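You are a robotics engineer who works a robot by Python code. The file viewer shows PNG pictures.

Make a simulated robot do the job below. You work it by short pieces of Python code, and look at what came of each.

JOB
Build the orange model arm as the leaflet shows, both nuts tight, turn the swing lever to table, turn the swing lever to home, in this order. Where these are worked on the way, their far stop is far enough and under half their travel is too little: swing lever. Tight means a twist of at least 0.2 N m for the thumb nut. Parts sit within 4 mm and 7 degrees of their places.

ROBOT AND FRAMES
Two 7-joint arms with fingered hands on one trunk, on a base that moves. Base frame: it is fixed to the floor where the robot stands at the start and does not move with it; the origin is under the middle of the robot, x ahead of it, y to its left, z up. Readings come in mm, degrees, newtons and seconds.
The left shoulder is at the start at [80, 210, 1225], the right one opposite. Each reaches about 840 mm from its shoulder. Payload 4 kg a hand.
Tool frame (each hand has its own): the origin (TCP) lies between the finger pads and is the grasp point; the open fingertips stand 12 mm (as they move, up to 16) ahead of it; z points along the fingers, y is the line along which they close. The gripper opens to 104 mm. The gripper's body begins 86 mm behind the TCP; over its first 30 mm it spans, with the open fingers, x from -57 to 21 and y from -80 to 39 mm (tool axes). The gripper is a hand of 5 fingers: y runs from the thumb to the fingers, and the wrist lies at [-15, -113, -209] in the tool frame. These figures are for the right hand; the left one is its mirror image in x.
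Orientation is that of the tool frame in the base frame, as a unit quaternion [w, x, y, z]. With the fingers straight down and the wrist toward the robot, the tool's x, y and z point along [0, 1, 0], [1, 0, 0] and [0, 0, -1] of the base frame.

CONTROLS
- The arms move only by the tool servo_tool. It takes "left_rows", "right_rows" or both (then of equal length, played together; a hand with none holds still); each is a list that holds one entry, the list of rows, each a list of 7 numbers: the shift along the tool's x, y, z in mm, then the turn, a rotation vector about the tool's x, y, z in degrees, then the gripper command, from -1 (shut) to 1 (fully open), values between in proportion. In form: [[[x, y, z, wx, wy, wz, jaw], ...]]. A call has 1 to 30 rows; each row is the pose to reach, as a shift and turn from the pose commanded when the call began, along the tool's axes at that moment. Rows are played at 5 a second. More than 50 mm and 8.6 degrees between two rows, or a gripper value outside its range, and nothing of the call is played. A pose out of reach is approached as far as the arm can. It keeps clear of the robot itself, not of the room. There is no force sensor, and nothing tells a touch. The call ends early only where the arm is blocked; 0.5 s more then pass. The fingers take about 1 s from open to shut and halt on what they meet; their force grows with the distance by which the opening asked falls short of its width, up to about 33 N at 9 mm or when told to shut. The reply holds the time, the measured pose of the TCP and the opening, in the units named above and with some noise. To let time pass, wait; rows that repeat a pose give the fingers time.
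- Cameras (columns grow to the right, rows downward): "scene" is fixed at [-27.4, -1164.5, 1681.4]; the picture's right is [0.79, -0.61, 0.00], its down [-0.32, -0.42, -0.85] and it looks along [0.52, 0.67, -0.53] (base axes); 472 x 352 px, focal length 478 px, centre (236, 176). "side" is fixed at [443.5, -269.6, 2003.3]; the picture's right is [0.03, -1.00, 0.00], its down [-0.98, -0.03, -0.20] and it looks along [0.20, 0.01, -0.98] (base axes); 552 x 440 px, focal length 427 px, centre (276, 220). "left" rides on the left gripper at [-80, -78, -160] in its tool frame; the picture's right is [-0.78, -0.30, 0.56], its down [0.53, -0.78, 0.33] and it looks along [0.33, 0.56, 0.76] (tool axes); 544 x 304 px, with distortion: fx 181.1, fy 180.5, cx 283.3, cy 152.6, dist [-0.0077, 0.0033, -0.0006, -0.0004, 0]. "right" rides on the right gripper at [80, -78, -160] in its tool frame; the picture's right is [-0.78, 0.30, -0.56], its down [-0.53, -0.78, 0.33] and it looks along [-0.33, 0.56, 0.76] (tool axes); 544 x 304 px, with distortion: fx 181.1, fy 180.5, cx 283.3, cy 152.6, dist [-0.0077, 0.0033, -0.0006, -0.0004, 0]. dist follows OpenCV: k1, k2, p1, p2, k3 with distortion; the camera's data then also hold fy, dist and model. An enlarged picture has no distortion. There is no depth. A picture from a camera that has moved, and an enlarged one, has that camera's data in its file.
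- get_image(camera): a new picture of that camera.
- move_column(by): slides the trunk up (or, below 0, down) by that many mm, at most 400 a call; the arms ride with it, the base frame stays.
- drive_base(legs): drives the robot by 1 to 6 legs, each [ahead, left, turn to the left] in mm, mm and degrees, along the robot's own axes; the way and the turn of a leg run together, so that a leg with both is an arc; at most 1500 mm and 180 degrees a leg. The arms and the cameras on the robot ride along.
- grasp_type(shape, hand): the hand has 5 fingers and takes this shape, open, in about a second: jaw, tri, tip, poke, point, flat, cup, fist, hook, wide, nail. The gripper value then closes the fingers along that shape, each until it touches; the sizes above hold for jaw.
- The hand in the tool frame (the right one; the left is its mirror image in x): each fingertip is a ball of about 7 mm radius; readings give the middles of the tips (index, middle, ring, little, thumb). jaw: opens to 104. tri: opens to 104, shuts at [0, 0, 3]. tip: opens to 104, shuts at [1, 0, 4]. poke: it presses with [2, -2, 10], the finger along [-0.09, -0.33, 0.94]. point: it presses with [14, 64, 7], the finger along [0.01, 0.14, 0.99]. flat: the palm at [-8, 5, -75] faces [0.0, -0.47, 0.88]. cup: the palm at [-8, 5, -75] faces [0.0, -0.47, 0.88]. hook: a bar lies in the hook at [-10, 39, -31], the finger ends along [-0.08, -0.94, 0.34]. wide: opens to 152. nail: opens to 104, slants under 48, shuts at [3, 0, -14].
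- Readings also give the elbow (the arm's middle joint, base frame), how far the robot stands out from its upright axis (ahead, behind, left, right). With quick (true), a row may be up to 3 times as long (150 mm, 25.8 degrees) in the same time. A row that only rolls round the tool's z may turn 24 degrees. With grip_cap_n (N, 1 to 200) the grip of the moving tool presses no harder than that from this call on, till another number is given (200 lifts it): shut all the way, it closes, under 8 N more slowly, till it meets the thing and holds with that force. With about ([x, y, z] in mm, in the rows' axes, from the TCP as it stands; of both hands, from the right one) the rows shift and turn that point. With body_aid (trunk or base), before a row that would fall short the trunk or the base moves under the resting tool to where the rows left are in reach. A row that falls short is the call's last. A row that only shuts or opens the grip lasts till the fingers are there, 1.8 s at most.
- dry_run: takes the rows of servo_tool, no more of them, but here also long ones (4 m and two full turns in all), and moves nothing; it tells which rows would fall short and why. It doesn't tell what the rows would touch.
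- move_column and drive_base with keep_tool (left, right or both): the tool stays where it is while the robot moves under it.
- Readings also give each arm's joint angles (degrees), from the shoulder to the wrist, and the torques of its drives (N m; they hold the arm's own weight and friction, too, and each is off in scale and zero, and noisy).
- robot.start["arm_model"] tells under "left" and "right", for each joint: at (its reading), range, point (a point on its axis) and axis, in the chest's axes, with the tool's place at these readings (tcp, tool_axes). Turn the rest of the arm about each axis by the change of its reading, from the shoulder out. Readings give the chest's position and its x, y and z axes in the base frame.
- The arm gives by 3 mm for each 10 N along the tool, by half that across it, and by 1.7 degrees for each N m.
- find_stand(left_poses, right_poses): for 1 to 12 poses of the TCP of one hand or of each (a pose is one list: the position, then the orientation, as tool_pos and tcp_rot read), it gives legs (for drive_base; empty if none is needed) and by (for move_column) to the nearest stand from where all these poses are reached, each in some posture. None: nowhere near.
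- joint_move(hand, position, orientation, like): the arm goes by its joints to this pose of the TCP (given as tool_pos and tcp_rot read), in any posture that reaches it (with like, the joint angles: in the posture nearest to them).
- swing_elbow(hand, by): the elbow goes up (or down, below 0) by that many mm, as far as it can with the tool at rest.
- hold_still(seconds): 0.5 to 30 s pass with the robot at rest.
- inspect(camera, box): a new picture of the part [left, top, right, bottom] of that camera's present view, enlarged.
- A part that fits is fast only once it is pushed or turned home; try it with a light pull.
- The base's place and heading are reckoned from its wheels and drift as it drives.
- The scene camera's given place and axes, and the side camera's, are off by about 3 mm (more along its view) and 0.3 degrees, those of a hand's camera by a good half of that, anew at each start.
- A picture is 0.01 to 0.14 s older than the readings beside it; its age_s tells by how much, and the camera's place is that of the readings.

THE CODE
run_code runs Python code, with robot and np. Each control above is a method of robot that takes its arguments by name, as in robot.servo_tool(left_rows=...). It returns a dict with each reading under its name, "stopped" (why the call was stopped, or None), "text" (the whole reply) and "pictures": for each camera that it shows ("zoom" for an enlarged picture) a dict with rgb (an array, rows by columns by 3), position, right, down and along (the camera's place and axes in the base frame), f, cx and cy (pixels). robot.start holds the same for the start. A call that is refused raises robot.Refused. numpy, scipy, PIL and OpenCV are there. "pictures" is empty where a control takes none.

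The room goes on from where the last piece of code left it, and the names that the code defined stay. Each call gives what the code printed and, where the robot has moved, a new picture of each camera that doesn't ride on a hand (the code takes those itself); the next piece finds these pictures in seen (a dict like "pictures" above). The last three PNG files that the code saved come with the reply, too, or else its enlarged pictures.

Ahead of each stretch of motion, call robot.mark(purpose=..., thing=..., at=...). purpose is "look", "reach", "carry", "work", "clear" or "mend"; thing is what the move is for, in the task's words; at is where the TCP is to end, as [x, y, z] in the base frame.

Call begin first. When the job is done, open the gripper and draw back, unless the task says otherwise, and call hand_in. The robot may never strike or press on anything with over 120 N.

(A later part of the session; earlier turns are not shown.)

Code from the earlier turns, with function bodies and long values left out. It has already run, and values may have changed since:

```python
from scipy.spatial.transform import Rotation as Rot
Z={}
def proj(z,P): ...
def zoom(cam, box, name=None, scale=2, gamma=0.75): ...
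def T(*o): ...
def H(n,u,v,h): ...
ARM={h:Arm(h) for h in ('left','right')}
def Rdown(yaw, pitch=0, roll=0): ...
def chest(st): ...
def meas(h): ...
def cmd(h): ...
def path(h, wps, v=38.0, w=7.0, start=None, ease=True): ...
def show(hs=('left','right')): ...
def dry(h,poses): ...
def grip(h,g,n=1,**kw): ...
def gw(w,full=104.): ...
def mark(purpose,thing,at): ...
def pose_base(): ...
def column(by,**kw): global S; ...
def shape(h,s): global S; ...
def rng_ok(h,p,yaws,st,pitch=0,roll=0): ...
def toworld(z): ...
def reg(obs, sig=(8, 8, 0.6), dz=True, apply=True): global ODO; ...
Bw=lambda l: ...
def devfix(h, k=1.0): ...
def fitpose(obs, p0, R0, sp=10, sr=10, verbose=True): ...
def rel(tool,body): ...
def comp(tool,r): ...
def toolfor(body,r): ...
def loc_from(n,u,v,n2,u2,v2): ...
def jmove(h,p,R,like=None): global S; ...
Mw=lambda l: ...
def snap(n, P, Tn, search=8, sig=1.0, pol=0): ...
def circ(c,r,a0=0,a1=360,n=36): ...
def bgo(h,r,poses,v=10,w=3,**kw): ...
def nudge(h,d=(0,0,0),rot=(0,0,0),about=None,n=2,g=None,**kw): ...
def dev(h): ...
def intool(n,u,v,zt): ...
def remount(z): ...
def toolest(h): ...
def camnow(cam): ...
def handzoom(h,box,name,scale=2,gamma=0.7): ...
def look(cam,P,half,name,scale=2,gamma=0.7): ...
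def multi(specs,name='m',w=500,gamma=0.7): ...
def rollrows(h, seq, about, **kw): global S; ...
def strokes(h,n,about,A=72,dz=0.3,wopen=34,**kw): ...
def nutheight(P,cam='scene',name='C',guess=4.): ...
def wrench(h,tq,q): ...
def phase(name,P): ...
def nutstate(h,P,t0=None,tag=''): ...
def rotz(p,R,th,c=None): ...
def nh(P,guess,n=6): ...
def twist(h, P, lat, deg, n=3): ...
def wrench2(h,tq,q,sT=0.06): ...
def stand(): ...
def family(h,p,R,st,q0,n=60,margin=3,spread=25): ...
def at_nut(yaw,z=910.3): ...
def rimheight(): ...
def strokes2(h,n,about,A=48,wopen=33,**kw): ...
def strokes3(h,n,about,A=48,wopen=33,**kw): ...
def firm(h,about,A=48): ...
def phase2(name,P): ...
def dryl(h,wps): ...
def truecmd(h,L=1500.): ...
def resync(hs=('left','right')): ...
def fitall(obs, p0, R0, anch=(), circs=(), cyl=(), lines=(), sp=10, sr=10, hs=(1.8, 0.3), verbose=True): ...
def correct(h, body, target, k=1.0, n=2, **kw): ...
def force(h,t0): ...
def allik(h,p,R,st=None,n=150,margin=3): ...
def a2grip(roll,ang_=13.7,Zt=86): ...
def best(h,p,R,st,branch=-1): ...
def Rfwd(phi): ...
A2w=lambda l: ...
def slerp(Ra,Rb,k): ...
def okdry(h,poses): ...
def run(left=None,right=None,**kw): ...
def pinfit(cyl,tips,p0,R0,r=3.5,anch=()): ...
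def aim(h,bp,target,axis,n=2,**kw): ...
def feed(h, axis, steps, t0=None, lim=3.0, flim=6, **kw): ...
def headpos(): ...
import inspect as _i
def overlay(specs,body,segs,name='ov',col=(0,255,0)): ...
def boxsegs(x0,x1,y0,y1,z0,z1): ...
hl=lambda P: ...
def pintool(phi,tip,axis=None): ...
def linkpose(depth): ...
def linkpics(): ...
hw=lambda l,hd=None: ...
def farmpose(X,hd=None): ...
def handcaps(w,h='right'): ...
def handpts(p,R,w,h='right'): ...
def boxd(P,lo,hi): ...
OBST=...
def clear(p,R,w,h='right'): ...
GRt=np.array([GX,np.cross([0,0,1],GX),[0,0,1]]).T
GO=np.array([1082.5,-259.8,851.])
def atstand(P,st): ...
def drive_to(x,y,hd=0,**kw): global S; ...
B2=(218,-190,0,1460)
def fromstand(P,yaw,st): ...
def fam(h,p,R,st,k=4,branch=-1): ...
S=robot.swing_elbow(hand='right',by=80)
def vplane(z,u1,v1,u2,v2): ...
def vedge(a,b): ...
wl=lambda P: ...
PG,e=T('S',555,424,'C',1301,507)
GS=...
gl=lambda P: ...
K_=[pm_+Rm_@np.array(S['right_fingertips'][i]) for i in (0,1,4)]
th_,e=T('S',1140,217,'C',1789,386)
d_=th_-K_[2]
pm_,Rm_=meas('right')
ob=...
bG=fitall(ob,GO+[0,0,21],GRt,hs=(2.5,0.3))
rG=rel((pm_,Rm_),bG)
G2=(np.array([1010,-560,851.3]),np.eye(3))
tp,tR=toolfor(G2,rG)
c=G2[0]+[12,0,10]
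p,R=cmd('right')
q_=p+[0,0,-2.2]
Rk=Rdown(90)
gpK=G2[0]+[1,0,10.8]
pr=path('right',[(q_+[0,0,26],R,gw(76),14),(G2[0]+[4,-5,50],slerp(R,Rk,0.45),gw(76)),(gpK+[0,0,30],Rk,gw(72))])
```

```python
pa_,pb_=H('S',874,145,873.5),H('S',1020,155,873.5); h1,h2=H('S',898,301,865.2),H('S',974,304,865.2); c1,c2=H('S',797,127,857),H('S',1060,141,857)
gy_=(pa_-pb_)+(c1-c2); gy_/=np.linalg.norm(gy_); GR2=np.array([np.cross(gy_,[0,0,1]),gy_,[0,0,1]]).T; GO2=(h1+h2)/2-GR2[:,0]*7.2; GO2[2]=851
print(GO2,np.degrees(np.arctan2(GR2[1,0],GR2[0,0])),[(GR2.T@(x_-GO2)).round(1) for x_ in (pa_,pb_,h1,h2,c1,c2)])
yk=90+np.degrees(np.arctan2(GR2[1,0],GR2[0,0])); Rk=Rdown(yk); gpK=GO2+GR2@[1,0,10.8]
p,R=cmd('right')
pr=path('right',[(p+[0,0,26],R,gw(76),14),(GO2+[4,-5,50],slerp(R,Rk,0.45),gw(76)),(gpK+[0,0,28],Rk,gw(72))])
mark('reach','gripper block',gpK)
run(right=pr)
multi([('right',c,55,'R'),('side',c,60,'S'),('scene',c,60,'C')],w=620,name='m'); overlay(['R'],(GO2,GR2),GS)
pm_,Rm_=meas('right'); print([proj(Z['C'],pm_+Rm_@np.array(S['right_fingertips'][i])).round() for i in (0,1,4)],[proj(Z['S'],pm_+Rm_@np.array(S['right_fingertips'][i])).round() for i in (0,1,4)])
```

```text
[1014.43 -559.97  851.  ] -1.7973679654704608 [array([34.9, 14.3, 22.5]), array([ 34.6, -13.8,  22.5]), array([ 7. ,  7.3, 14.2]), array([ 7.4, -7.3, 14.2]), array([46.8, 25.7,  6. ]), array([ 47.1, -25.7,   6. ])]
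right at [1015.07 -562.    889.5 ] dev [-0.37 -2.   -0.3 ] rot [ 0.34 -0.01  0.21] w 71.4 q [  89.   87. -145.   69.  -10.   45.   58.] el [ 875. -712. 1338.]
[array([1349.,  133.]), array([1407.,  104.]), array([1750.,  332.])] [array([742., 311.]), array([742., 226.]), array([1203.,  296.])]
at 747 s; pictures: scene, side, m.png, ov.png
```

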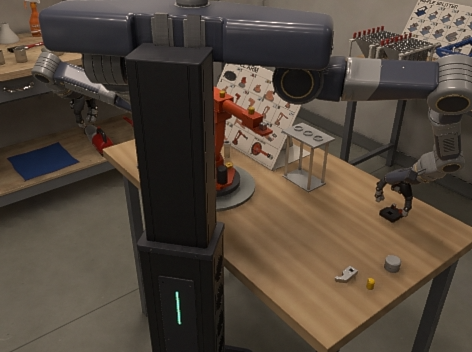

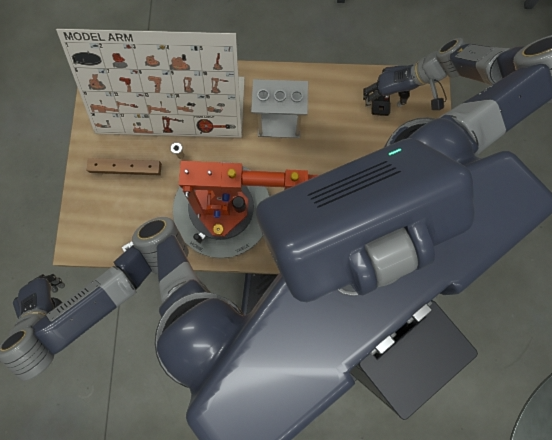

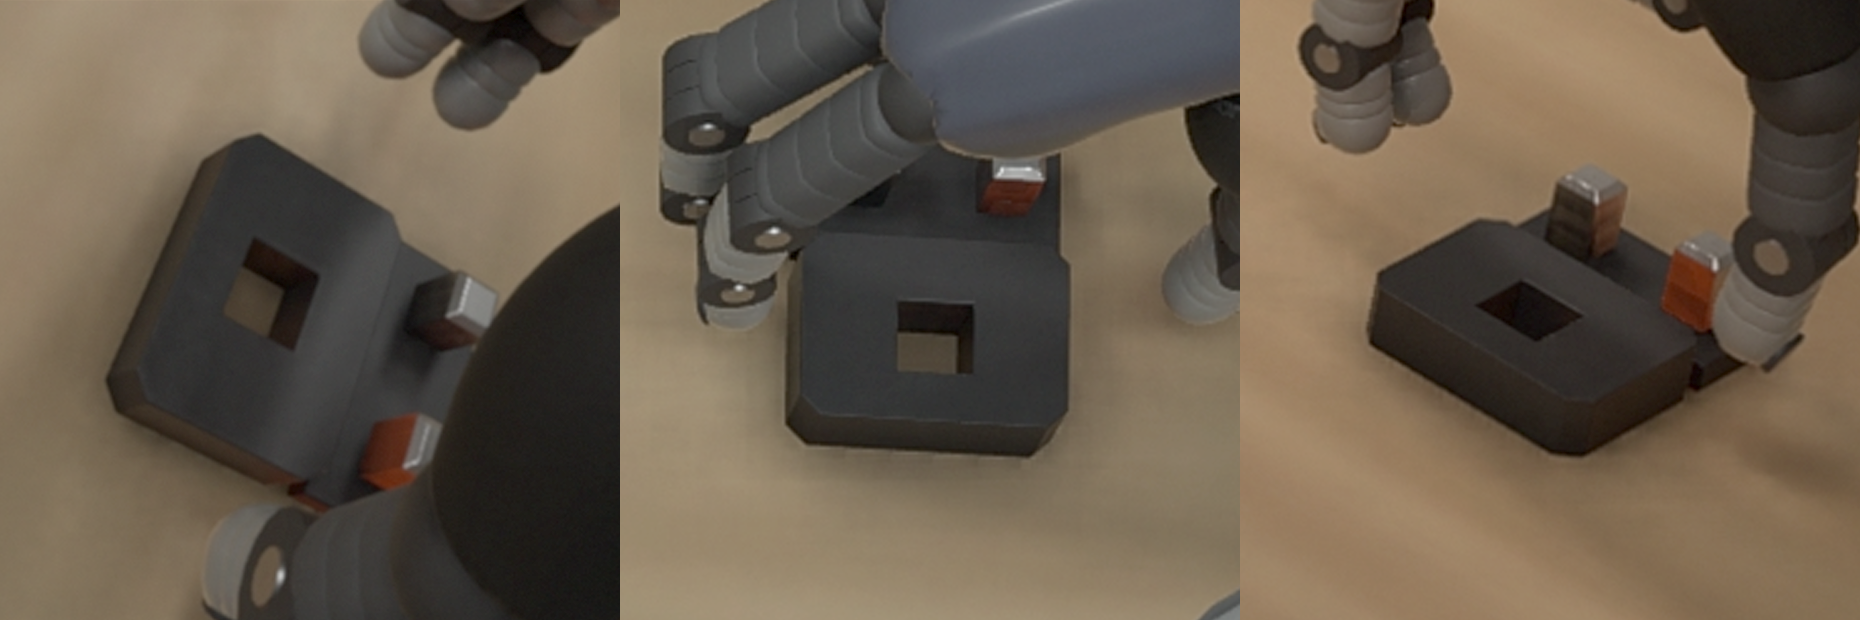

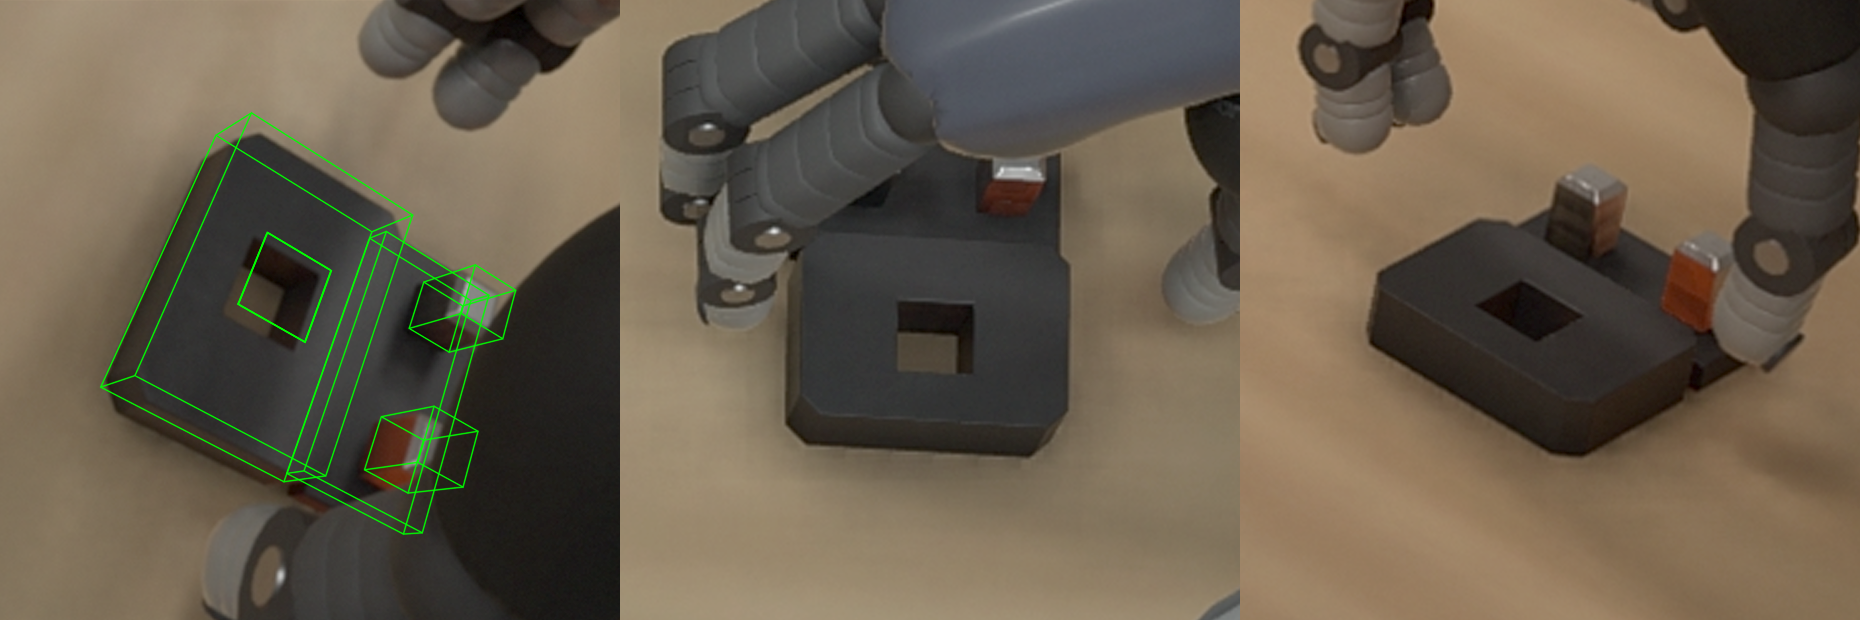

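```python
multi([('scene',GO2+[10,0,25],75,'a'),('side',GO2+[10,0,25],75,'b'),('right',GO2+[10,0,15],75,'c')],w=520)
overlay(['a','b','c'],(GO2,GR2),GS)
print(cmd('right'),meas('right'))
```

```text
(array([1015.43, -560.  ,  889.8 ]), array([[-1.  ,  0.03,  0.  ],
       [ 0.03,  1.  ,  0.  ],
       [-0.  ,  0.  , -1.  ]])) (array([1015.07, -562.  ,  889.5 ]), array([[-1.  ,  0.03,  0.  ],
       [ 0.03,  1.  ,  0.01],
       [-0.  ,  0.01, -1.  ]]))
at 747 s; pictures: m.png, ov.png
```

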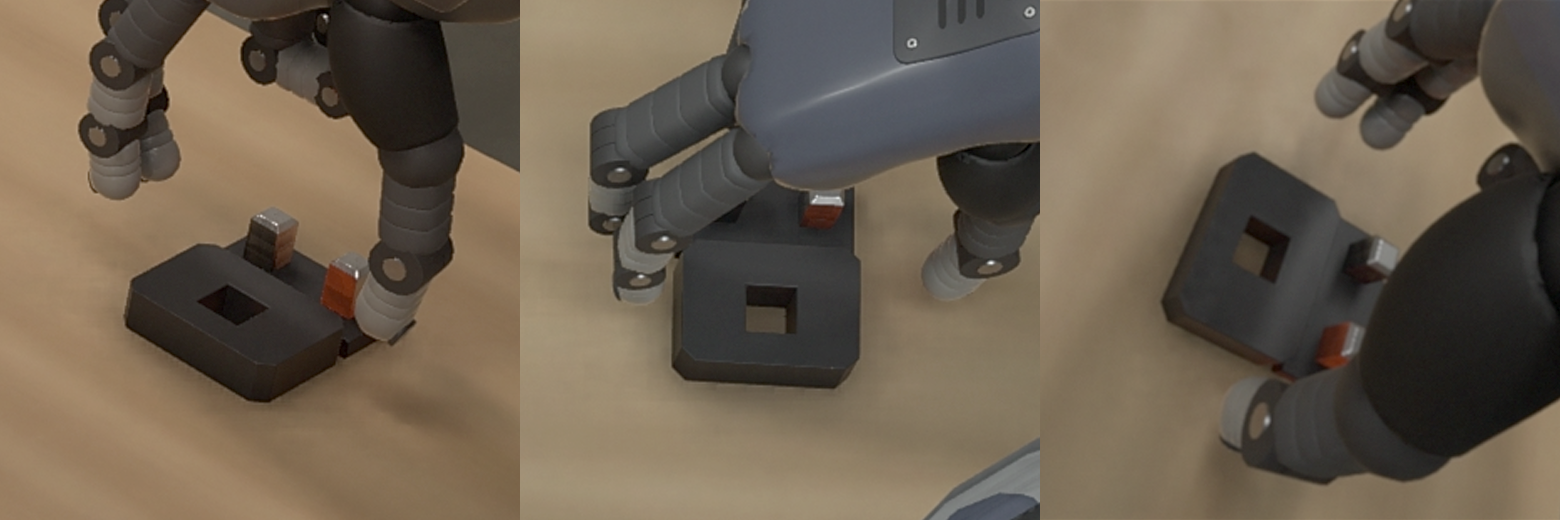

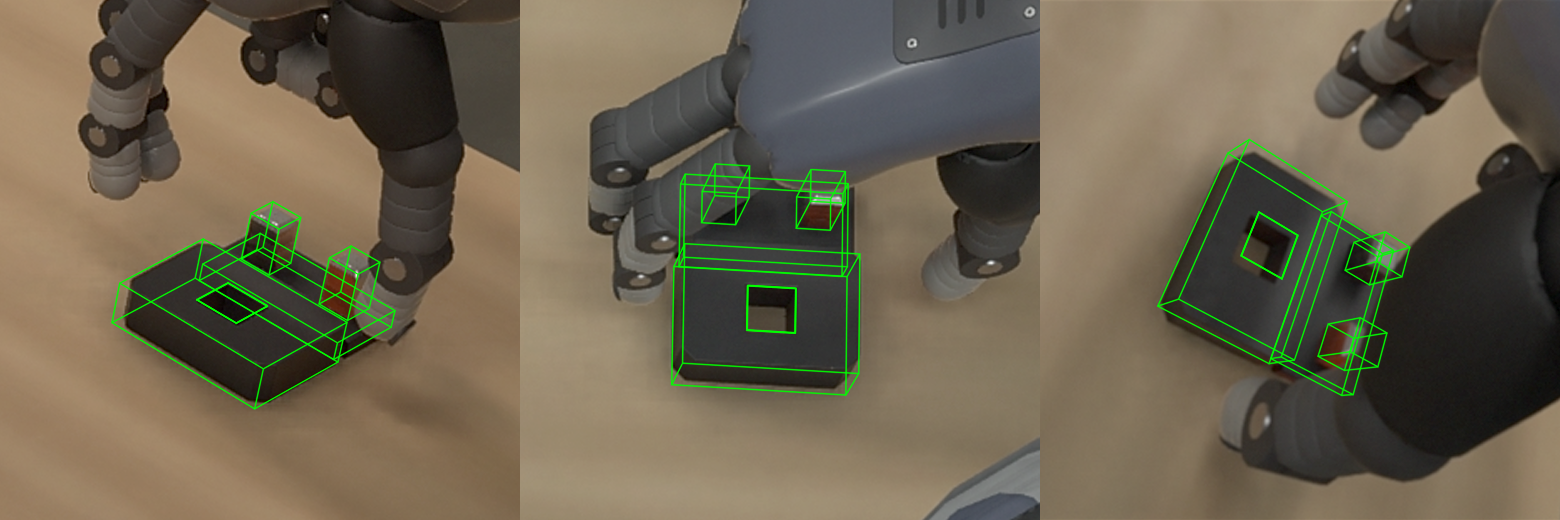

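```python
gk=gpK+[-1,1,-0.3]
mark('reach','gripper block',gk)
run(right=path('right',[(gk,Rk,gw(68),12)]))
grip('right',-1,grip_cap_n=22)
print(S['right_fingertips'])
multi([('scene',GO2+[10,0,15],60,'a'),('side',GO2+[10,0,15],60,'b'),('right',GO2+[10,0,15],60,'c')],w=520)
overlay(['a','b','c'],(GO2,GR2),GS)
```

```text
right at [1012.98 -558.73  861.6 ] dev [-1.46  0.28  0.1 ] rot [ 0.23 -0.01 -0.14] w 67.3 q [  91.   80. -141.   65.  -19.   46.   61.] el [ 865. -716. 1306.]
right at [1012.97 -558.93  861.7 ] dev [-1.46  0.08  0.2 ] rot [ 0.23 -0.01 -0.14] w 46.9 q [  91.   80. -141.   65.  -19.   46.   61.] el [ 865. -716. 1306.]
[[8.9, 30.6, 3.8], [-9.3, 30.9, 4.4], [-24.9, -7.1, -57.7], [-35.4, -7.5, -62.8], [-0.2, -31.3, 2.9]]
at 749 s; pictures: scene, side, m.png, ov.png
```

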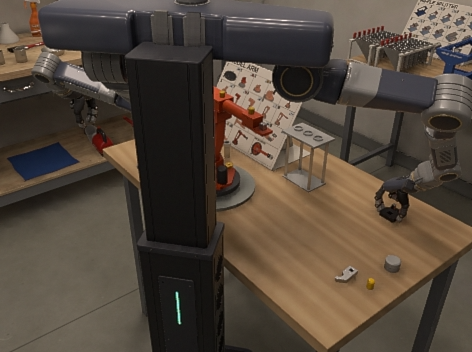

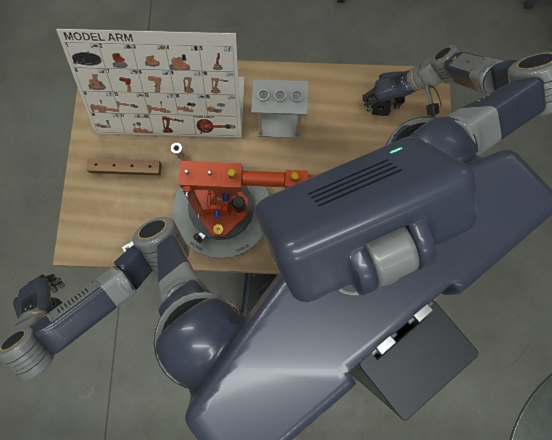

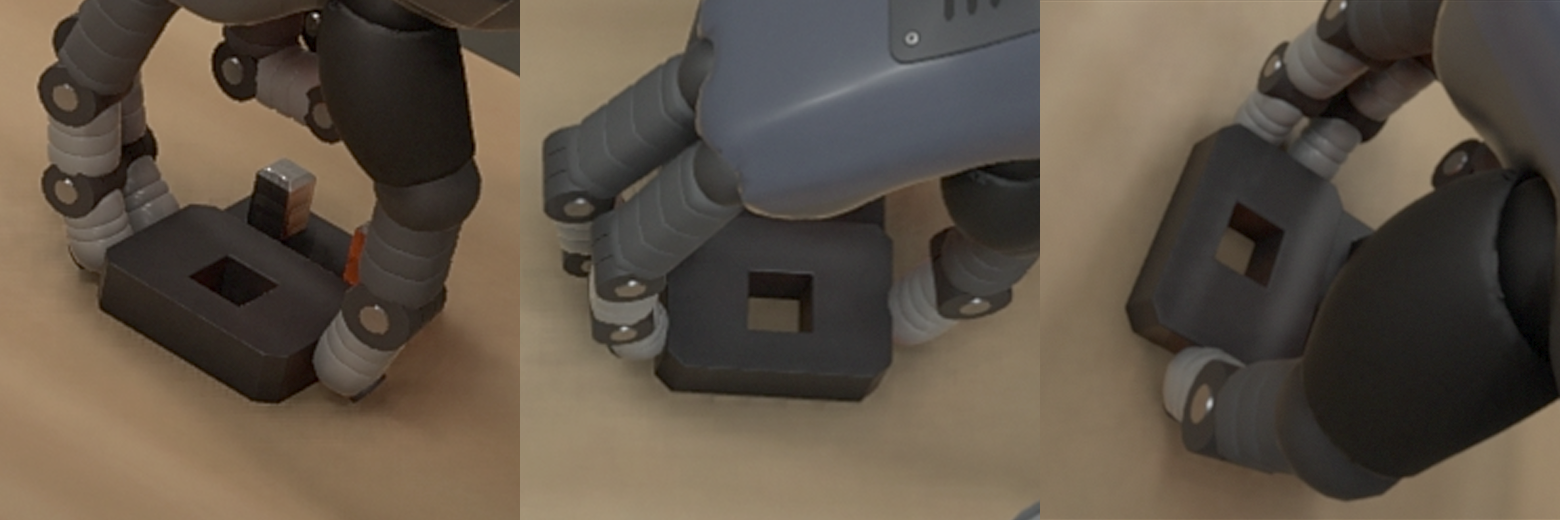

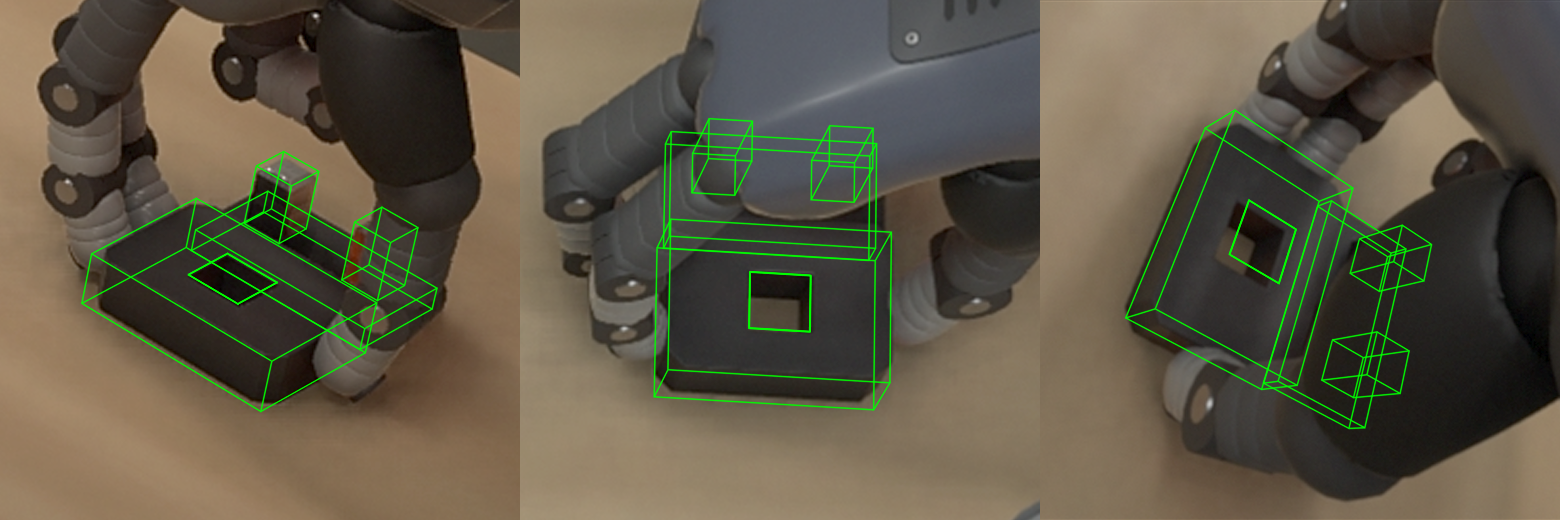

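```python
relG=rel(meas('right'),(GO2,GR2)); print(relG)
st=stand(); print(np.round(st,1))
STG=np.array([703,-368,1225.])
st2=(st[0],st[1],st[2],1460)
Pq,yq=fromstand(STG,0,B2); print(Pq,yq)
o=allik('right',STG,Rdown(0),B2,n=200); print(np.round(o[::max(1,len(o)//30)]))
p0,R0=cmd('right')
w=[(p0+[0,0,30],R0),(p0+[0,0,80],R0),(np.array([1010,-420,1080.]),Rdown(64)),(Pq,Rdown(yq))]
print(dryl('right',w))
```

```text
(array([-1.5 , -1.04, 10.7 ]), array([[-1.,  0.,  0.],
       [ 0.,  1.,  0.],
       [ 0.,  0., -1.]]))
[ 462.2 -384.8   40.1 1342.5]
[ 947.98 -208.88 1107.5 ] 40.06555431414478
[[  43.  121. -121.  114.   62.  -40.   90.  471. -584. 1624.]
 [  46.  116. -116.  114.   61.  -45.   87.  470. -602. 1602.]
 [  54.   83.  -92.  114.   50.  -73.   65.  457. -653. 1426.]
 [  53.   69.  -83.  114.   43.  -83.   55.  449. -636. 1353.]
 [  48.   52.  -68.  114.   32.  -94.   41.  439. -585. 1271.]
 [  33.   36.  -45.  114.   17. -102.   23.  429. -502. 1210.]
 [  24.   32.  -33.  114.   11. -104.   17.  426. -469. 1197.]
 [ -13.   28.   11.  114.   -6. -105.   -2.  419. -369. 1187.]
 [ -27.   31.   28.  114.  -13. -103.  -10.  417. -330. 1194.]
 [ -36.   34.   39.  114.  -17. -102.  -15.  417. -300. 1203.]
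 [ -47.   41.   55.  114.  -26.  -98.  -25.  416. -251. 1227.]
 [ -52.   47.   63.  114.  -31.  -95.  -31.  416. -221. 1250.]
 [ -56.   54.   70.  114.  -36.  -91.  -37.  417. -193. 1277.]
 [ -59.   64.   79.  114.  -43.  -84.  -46.  420. -159. 1328.]
 [ -60.   73.   85.  114.  -47.  -78.  -52.  423. -141. 1370.]
 [ -61.   83.   92.  114.  -52.  -71.  -58.  427. -131. 1422.]
 [ -59.   95.  100.  114.  -57.  -60.  -66.  433. -133. 1491.]
 [ -53.  116.  116.  114.  -62.  -41.  -81.  445. -177. 1599.]
 [ -51.  119.  119.  114.  -62.  -39.  -83.  447. -188. 1613.]
 [ -50.  119.  120.  114.  -62.  -38.  -84.  448. -191. 1617.]
 [  43.  121. -121.  114. -118.   40.  -89.  471. -583. 1625.]
 [  45.  117. -117.  114. -119.   44.  -93.  470. -600. 1605.]
 [  50.  106. -107.  114. -121.   55. -101.  467. -633. 1547.]
 [  54.   72.  -85.  114. -135.   81. -123.  451. -642. 1369.]
 [  50.   56.  -72.  114. -146.   92. -136.  441. -600. 1287.]
 [ -38.   35.   43.  114.  161.  101.  163.  416. -291. 1206.]
 [ -55.   53.   69.  114.  145.   92.  144.  417. -197. 1273.]
 [ -60.   72.   85.  114.  133.   78.  129.  422. -142. 1367.]
 [ -54.  114.  114.  114.  118.   43.  101.  444. -171. 1590.]
 [ -51.  119.  119.  114.  118.   39.   97.  447. -187. 1613.]
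 [ -50.  120.  120.  114.  118.   37.   96.  448. -193. 1620.]
 [ -50.  121.  121.  114.  118.   36.   95.  449. -196. 1623.]]
right hand would fall short: row 4 (row 4: the arm would meet the robot's body; short by 220.0 mm and 24.0 degrees; another posture of the arm reaches the last pose; with body_aid the robot looks for a place from which the rows are in reach)
at 749 s; pictures: scene, side
```

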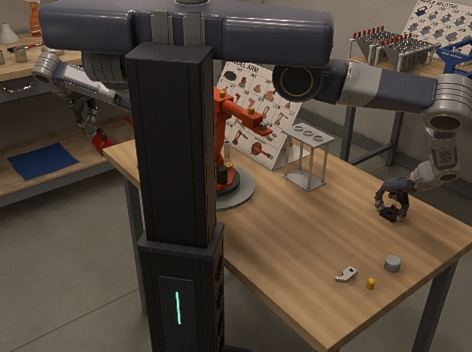

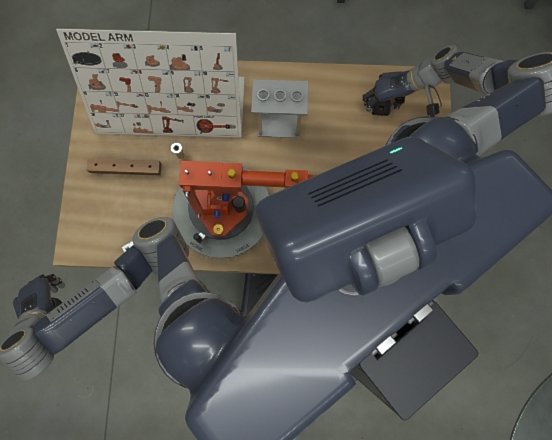

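```python
print([m for m in dir(ARM['right']) if not m.startswith('_')]); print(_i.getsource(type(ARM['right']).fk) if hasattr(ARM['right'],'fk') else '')
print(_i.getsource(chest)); print(OBST); print(np.degrees(ARM['right'].rng))
```

```text
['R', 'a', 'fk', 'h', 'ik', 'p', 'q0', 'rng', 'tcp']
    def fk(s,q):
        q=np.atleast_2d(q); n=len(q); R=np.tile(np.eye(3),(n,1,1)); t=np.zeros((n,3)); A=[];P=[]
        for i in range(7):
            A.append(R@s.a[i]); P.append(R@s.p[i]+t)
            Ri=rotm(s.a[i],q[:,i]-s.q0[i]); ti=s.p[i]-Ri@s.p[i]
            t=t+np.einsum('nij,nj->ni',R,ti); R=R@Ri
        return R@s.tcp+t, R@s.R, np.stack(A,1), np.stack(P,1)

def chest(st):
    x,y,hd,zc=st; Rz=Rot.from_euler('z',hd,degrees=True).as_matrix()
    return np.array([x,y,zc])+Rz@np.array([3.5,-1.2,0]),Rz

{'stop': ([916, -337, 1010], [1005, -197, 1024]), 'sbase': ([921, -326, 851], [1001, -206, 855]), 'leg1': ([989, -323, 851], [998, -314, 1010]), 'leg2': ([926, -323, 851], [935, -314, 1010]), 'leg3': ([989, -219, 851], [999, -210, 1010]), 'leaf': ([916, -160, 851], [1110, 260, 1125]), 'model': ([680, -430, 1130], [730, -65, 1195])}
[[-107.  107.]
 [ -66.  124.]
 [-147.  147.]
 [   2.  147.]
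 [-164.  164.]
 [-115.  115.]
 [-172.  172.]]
at 749 s; pictures: none, as the robot has not moved
```

```python
def jsim(h,q0,q1,st,n=10):
    c,Rz=chest(st); qs=np.radians(np.linspace(q0,q1,n+1)); p,R,A,P=ARM[h].fk(qs)
    for i in range(n+1):
        Rw=Rz@R[i]; print((Rz@p[i]+c).round(),'z',Rw[:,2].round(2),'y',Rw[:,1].round(2),'el',(Rz@P[i,3]+c).round())
q0=np.array(S['right_joint angles'])
Pq2=Pq+[0,0,1460-st[3]]
jsim('right',q0,[50,104,-106,114,57,-56,78],st2)
print()
# which postures reach the current pose?
o=allik('right',p0+[0,0,120],R0,st2,n=300); print(np.round(o[::max(1,len(o)//30)]))
```

```text
[1010. -562.  984.] z [ 0.  0. -1.] y [0.03 1.   0.  ] el [ 838. -733. 1425.]
[1061. -502. 1015.] z [ 0.12  0.06 -0.99] y [0.13 0.99 0.08] el [ 854. -721. 1436.]
[1099. -444. 1051.] z [ 0.2   0.11 -0.97] y [0.23 0.96 0.15] el [ 870. -707. 1448.]
[1122. -390. 1088.] z [ 0.25  0.15 -0.96] y [0.33 0.92 0.23] el [ 884. -692. 1460.]
[1131. -340. 1123.] z [ 0.27  0.18 -0.95] y [0.42 0.86 0.28] el [ 897. -676. 1471.]
[1127. -296. 1154.] z [ 0.27  0.2  -0.94] y [0.5  0.81 0.31] el [ 909. -659. 1483.]
[1110. -259. 1178.] z [ 0.24  0.2  -0.95] y [0.58 0.76 0.31] el [ 918. -641. 1494.]
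[1081. -229. 1197.] z [ 0.19  0.19 -0.96] y [0.65 0.71 0.27] el [ 927. -622. 1506.]
[1042. -209. 1211.] z [ 0.13  0.15 -0.98] y [0.7  0.69 0.2 ] el [ 933. -603. 1517.]
[ 997. -200. 1220.] z [ 0.07  0.09 -0.99] y [0.73 0.67 0.12] el [ 938. -583. 1528.]
[ 947. -203. 1227.] z [ 0.02  0.   -1.  ] y [0.75 0.66 0.02] el [ 941. -563. 1539.]

[[  90.   80. -141.   63.  161.  -46. -118.  843. -728. 1422.]
 [  92.   78. -137.   63.  155.  -47. -115.  833. -734. 1413.]
 [  98.   70. -122.   63.  131.  -53. -104.  794. -746. 1368.]
 [ 103.   62. -110.   63.  113.  -61.  -99.  766. -740. 1326.]
 [ 103.   40.  -72.   63.   75.  -83.  -97.  727. -669. 1226.]
 [ 100.   36.  -63.   63.   68.  -87.  -98.  727. -647. 1211.]
 [  94.   31.  -48.   63.   58.  -93. -101.  731. -616. 1196.]
 [  90.   29.  -39.   63.   54.  -95. -103.  734. -601. 1190.]
 [  73.   25.  -10.   63.   39. -101. -109.  749. -555. 1181.]
 [  64.   25.    4.   63.   32. -103. -112.  758. -536. 1180.]
 [  41.   29.   43.   63.   11. -108. -123.  794. -482. 1192.]
 [  33.   35.   61.   63.   -3. -108. -130.  820. -455. 1210.]
 [  27.   48.   88.   63.  -29. -104. -144.  872. -424. 1261.]
 [  29.   61.  107.   63.  -52.  -96. -154.  915. -425. 1320.]
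 [  38.   75.  132.   63.  -79.  -81. -161.  952. -469. 1399.]
 [  44.   81.  144.   63.  -93.  -72. -161.  958. -505. 1430.]
 [  88.   81. -143.   63.  -15.   46.   60.  848. -725. 1427.]
 [  90.   79. -139.   63.  -21.   46.   63.  839. -731. 1419.]
 [  94.   76. -133.   63.  -32.   48.   68.  822. -739. 1402.]
 [  97.   72. -125.   63.  -45.   52.   74.  802. -745. 1378.]
 [ 101.   67. -116.   63.  -57.   56.   79.  781. -745. 1349.]
 [ 104.   58. -103.   63.  -74.   65.   83.  754. -733. 1305.]
 [  89.   28.  -39.   63. -127.   95.   77.  734. -599. 1189.]
 [  81.   26.  -24.   63. -134.   99.   74.  741. -576. 1183.]
 [  52.   26.   22.   63. -157.  106.   64.  773. -510. 1183.]
 [  27.   49.   89.   63.  149.  104.   36.  875. -423. 1264.]
 [  27.   54.   97.   63.  141.  101.   32.  892. -421. 1285.]
 [  29.   60.  106.   63.  130.   97.   27.  913. -424. 1316.]
 [  33.   68.  119.   63.  115.   89.   22.  936. -440. 1358.]
 [  37.   74.  129.   63.  104.   83.   20.  949. -461. 1390.]
 [  41.   78.  138.   63.   94.   77.   19.  956. -485. 1415.]
 [  44.   81.  143.   63.   88.   73.   19.  957. -501. 1428.]
 [  44.   81.  144.   63.   87.   72.   19.  958. -505. 1430.]
 [  44.   81.  144.   63.   87.   72.   19.  958. -505. 1430.]]
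at 749 s; pictures: none, as the robot has not moved
```

```python
mark('carry','gripper block',PG+[0,0,0])
column(1460-stand()[3])
show(); print(S['right_fingertips'])
Gp=comp(meas('right'),relG)
multi([('scene',Gp[0]+[10,0,15],60,'a'),('side',Gp[0]+[10,0,15],60,'b'),('right',Gp[0]+[10,0,15],60,'c')],w=520)
overlay(['a','b','c'],Gp,GS)
```

```text
None [481.4, -383.2, 1456.4]
left at [ 452.1   209.74 1145.9 ] dev [ 0.61  0.9  -0.08] rot [ 0.01  0.13 -0.09] w 33.5 q [   5.   47.   76.  103.   -9. -111.  -86.] el [ 560.  -31. 1246.]
right at [1013.63 -559.95  980.7 ] dev [ 0.1  -1.17  0.92] rot [ 0.23 -0.01 -0.01] w 42.5 q [  91.   80. -140.   65.  -20.   46.   62.] el [ 862. -721. 1420.]
[[8.0, 29.0, 3.5], [-8.8, 30.2, 4.1], [-26.1, -4.9, -65.2], [-36.9, -5.7, -71.4], [-0.2, -31.3, 2.9]]
at 751 s; pictures: scene, side, m.png, ov.png
```

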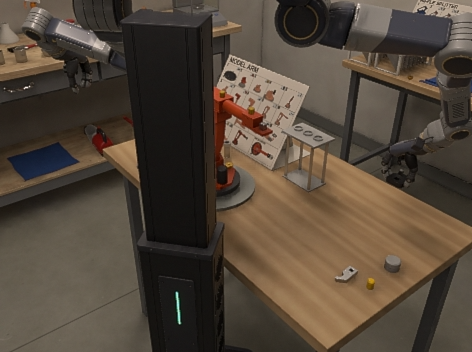

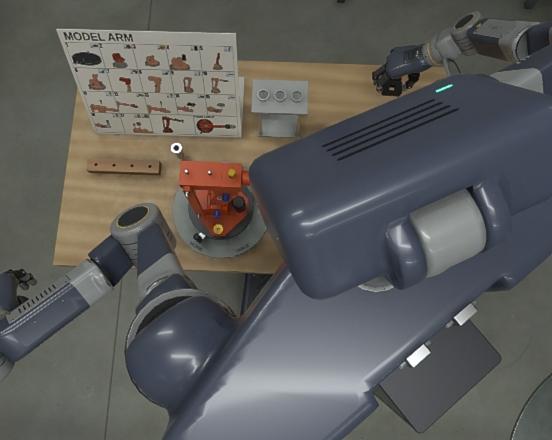

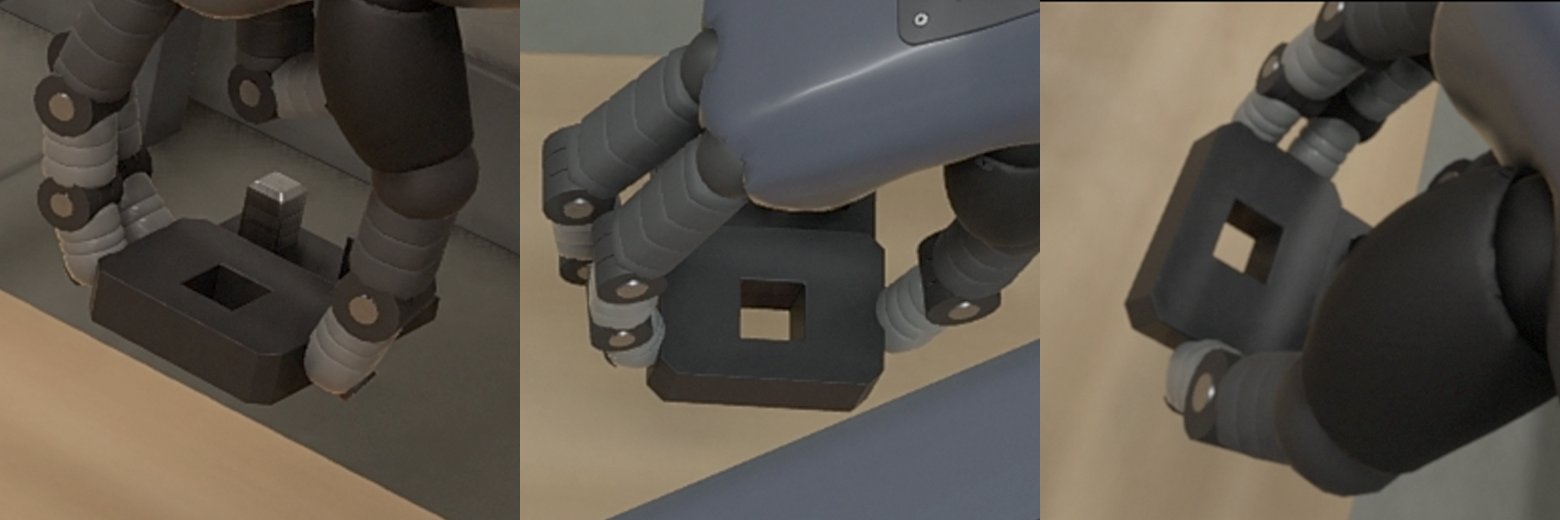

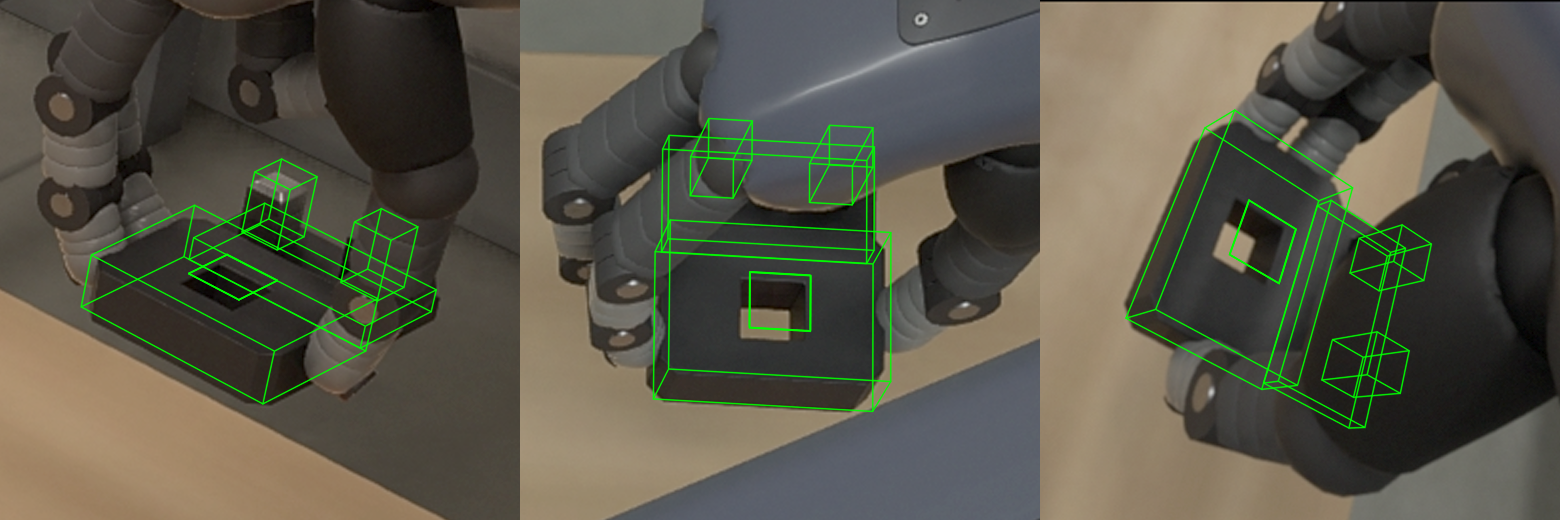

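```python
Pq,yq=fromstand(np.array([703,-365,1230.]),0,B2); print(Pq,yq)
jmove('right',Pq,Rdown(yq),like=[48,110,-110,114,59,-52,81])
print(S['right_fingertips'], S['right_elbow'])
```

```text
[ 946.05 -206.59 1226.4 ] 40.06555431414478
Traceback (most recent call last):
  File "code223", line 2, in <module>
    jmove('right',Pq,Rdown(yq),like=[48,110,-110,114,59,-52,81])
    ~~~~~^^^^^^^^^^^^^^^^^^^^^^^^^^^^^^^^^^^^^^^^^^^^^^^^^^^^^^^
  File "code29", line 6, in jmove
    S=robot.joint_move(hand=h,position=[float(x) for x in po],orientation=qR(Ro),**kw); CMD[h]=(po,Ro); print(S['stopped']); show()
Refused: it found no way there; nothing moved
at 751 s; pictures: scene, side
```

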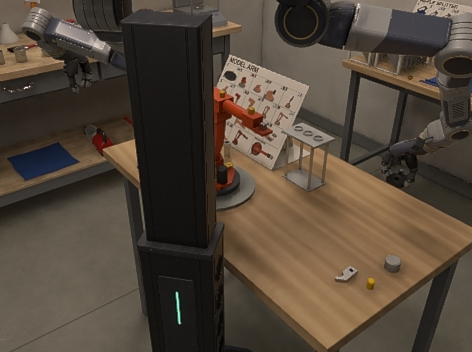

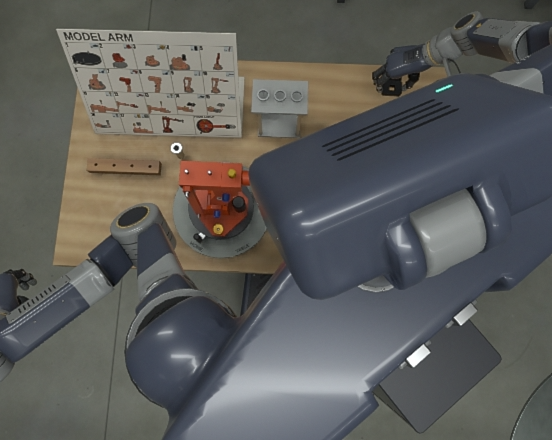

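```python
def jposes(h,q0,q1,st,n=10):
    c,Rz=chest(st); qs=np.radians(np.linspace(q0,q1,n+1)); p,R,A,P=ARM[h].fk(qs)
    return [(Rz@p[i]+c,Rz@R[i]) for i in range(n+1)]
q0=np.array(S['right_joint angles']); st=stand()
for stg in ([703,-365,1230],[703,-430,1210],[760,-400,1215],[800,-420,1215]):
    Pq,yq=fromstand(np.array(stg,float),0,B2)
    o=allik('right',Pq,Rdown(yq),st,n=200); o=o[(o[:,5]<0)&(o[:,2]<0)]
    for zel in (1400,1480):
        q1=o[np.abs(o[:,9]-zel).argmin(),:7]
        ps=jposes('right',q0,q1,st,20)
        print(stg,q1.round(),dryl('right',ps[1:])[:250])
    print('   straight:',dryl('right',[(cmd('right')[0]+[0,20,100],cmd('right')[1]),(Pq,Rdown(yq))])[:250])
```

```text
[703, -365, 1230] [ 53.  83. -90. 114.  50. -75.  64.] every row is in reach
[703, -365, 1230] [ 53.  94. -98. 114.  56. -66.  72.] right hand would fall short: row 16, 17, 18, 19, 20 (row 16: joint 5, 7 at its end (1 is at the shoulder); short by 23.0 mm and 3.0 degrees; another posture of the arm reaches the last pose; with body_aid the robot looks for a place from which the ro
   straight: right hand would fall short: row 2 (row 2: joint 5, 7 at its end (1 is at the shoulder); short by 66.0 mm and 9.0 degrees; another posture of the arm reaches the last pose; with body_aid the robot looks for a place from which the rows are in reach)
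[703, -430, 1210] [ 66.  74. -89. 113.  48. -71.  49.] every row is in reach
[703, -430, 1210] [  65.   91. -101.  113.   55.  -58.   61.] right hand would fall short: row 18, 19, 20 (row 18: joint 5, 7 at its end (1 is at the shoulder); short by 12.0 mm and 2.0 degrees; another posture of the arm reaches the last pose; with body_aid the robot looks for a place from which the rows are i
   straight: right hand would fall short: row 2 (row 2: joint 5, 7 at its end (1 is at the shoulder); short by 26.0 mm and 4.0 degrees; another posture of the arm reaches the last pose; with body_aid the robot looks for a place from which the rows are in reach)
[760, -400, 1215] [ 53.  79. -89. 101.  51. -69.  52.] every row is in reach
[760, -400, 1215] [ 53.  90. -98. 101.  57. -59.  59.] right hand would fall short: row 17, 18, 19, 20 (row 17: joint 5, 7 at its end (1 is at the shoulder); short by 24.0 mm and 3.0 degrees; another posture of the arm reaches the last pose; with body_aid the robot looks for a place from which the rows a
   straight: right hand would fall short: row 2 (row 2: joint 5, 7 at its end (1 is at the shoulder); short by 51.0 mm and 7.0 degrees; another posture of the arm reaches the last pose; with body_aid the robot looks for a place from which the rows are in reach)
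[800, -420, 1215] [ 51.  82. -90.  91.  56. -63.  46.] right hand would fall short: row 17, 18, 19, 20 (row 17: joint 5, 7 at its end (1 is at the shoulder); short by 26.0 mm and 4.0 degrees; another posture of the arm reaches the last pose; with body_aid the robot looks for a place from which the rows a
[800, -420, 1215] [ 50.  92. -99.  91.  63. -55.  52.] right hand would fall short: row 17, 18, 19, 20 (row 17: joint 5, 7 at its end (1 is at the shoulder); short by 12.0 mm and 2.0 degrees; another posture of the arm reaches the last pose; with body_aid the robot looks for a place from which the rows a
   straight: right hand would fall short: row 2 (row 2: the arm would meet the robot's body; short by 175.0 mm and 22.0 degrees; another posture of the arm reaches the last pose; with body_aid the robot looks for a place from which the rows are in reach)
at 751 s; pictures: scene, side
```

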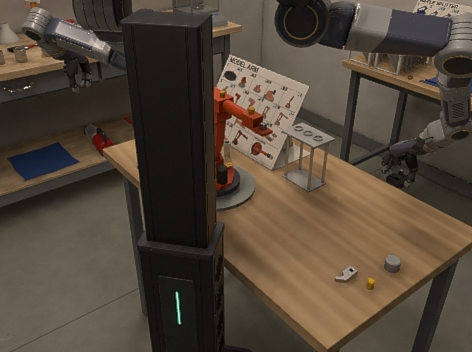

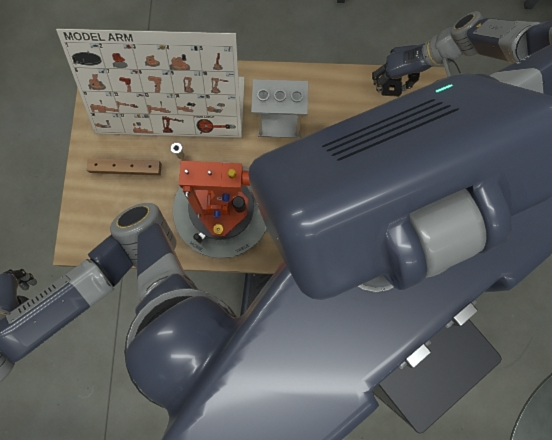

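```python
drive_to(218,-190,0)
show(); print(S['right_fingertips'])
q0=np.array(S['right_joint angles']); st=stand()
Pq=np.array([730,-420,1225.])
o=allik('right',Pq,Rdown(0),st,n=200); o=o[(o[:,5]<0)&(o[:,2]<0)]
q1=o[np.abs(o[:,9]-1420).argmin(),:7]; print(q1.round()); jsim('right',q0,q1,st)
```

```text
None [ 212.8 -182.1    0.3 1457.1]
left at [ 586.14  279.76 1146.6 ] dev [1.17 1.73 0.1 ] rot [-0.02 -0.03 -0.03] w 33.5 q [   5.   47.   76.  103.  -10. -111.  -86.] el [ 511.   24. 1245.]
right at [ 520.   -671.25  980.6 ] dev [-0.29  0.07  0.94] rot [-0.01  0.07 -0.03] w 42.6 q [  91.   80. -140.   65.  -20.   46.   62.] el [ 296. -700. 1422.]
[[8.0, 29.0, 3.5], [-8.8, 30.2, 4.1], [-26.1, -4.9, -65.2], [-36.9, -5.7, -71.4], [-0.2, -31.3, 2.9]]
[ 61.  78. -86. 107.  53. -71.  47.]
[ 520. -668.  984.] z [ 0.01  0.   -1.  ] y [0.66 0.75 0.01] el [ 275. -690. 1423.]
[ 608. -656. 1010.] z [ 0.18 -0.04 -0.98] y [0.73 0.67 0.11] el [ 290. -690. 1420.]
[ 680. -642. 1045.] z [ 0.31 -0.08 -0.95] y [0.79 0.58 0.21] el [ 304. -689. 1418.]
[ 736. -626. 1083.] z [ 0.39 -0.12 -0.91] y [0.83 0.46 0.3 ] el [ 319. -688. 1415.]
[ 775. -608. 1118.] z [ 0.43 -0.14 -0.89] y [0.87 0.34 0.36] el [ 333. -686. 1412.]
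[ 799. -586. 1147.] z [ 0.43 -0.14 -0.89] y [0.89 0.22 0.39] el [ 348. -683. 1409.]
[ 810. -559. 1171.] z [ 0.39 -0.13 -0.91] y [0.92 0.11 0.38] el [ 362. -680. 1406.]
[ 807. -528. 1188.] z [ 0.33 -0.1  -0.94] y [0.94 0.03 0.33] el [ 376. -675. 1403.]
[ 793. -492. 1202.] z [ 0.24 -0.06 -0.97] y [ 0.97 -0.02  0.24] el [ 391. -670. 1400.]
[ 767. -455. 1213.] z [ 0.13 -0.02 -0.99] y [ 0.99 -0.03  0.13] el [ 405. -664. 1397.]
[ 730. -420. 1225.] z [-0.  0. -1.] y [1. 0. 0.] el [ 419. -657. 1393.]
at 754 s; pictures: scene, side
```

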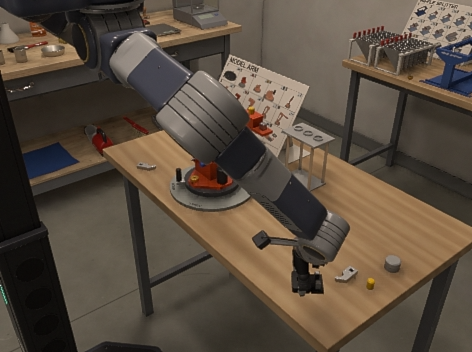

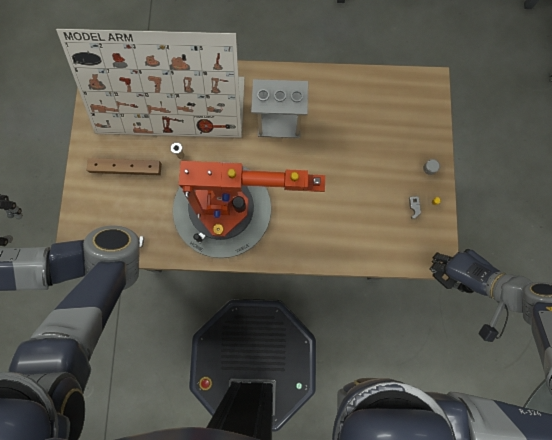

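```python
zoom('side',[85,88,245,140],'leafA',2,0.9)
zoom('side',[160,92,245,138],'leafB',2,0.9)
zoom('side',[88,92,173,138],'leafC',2,0.9)
```

```text
at 754 s; pictures: leafA.png, leafB.png, leafC.png
```

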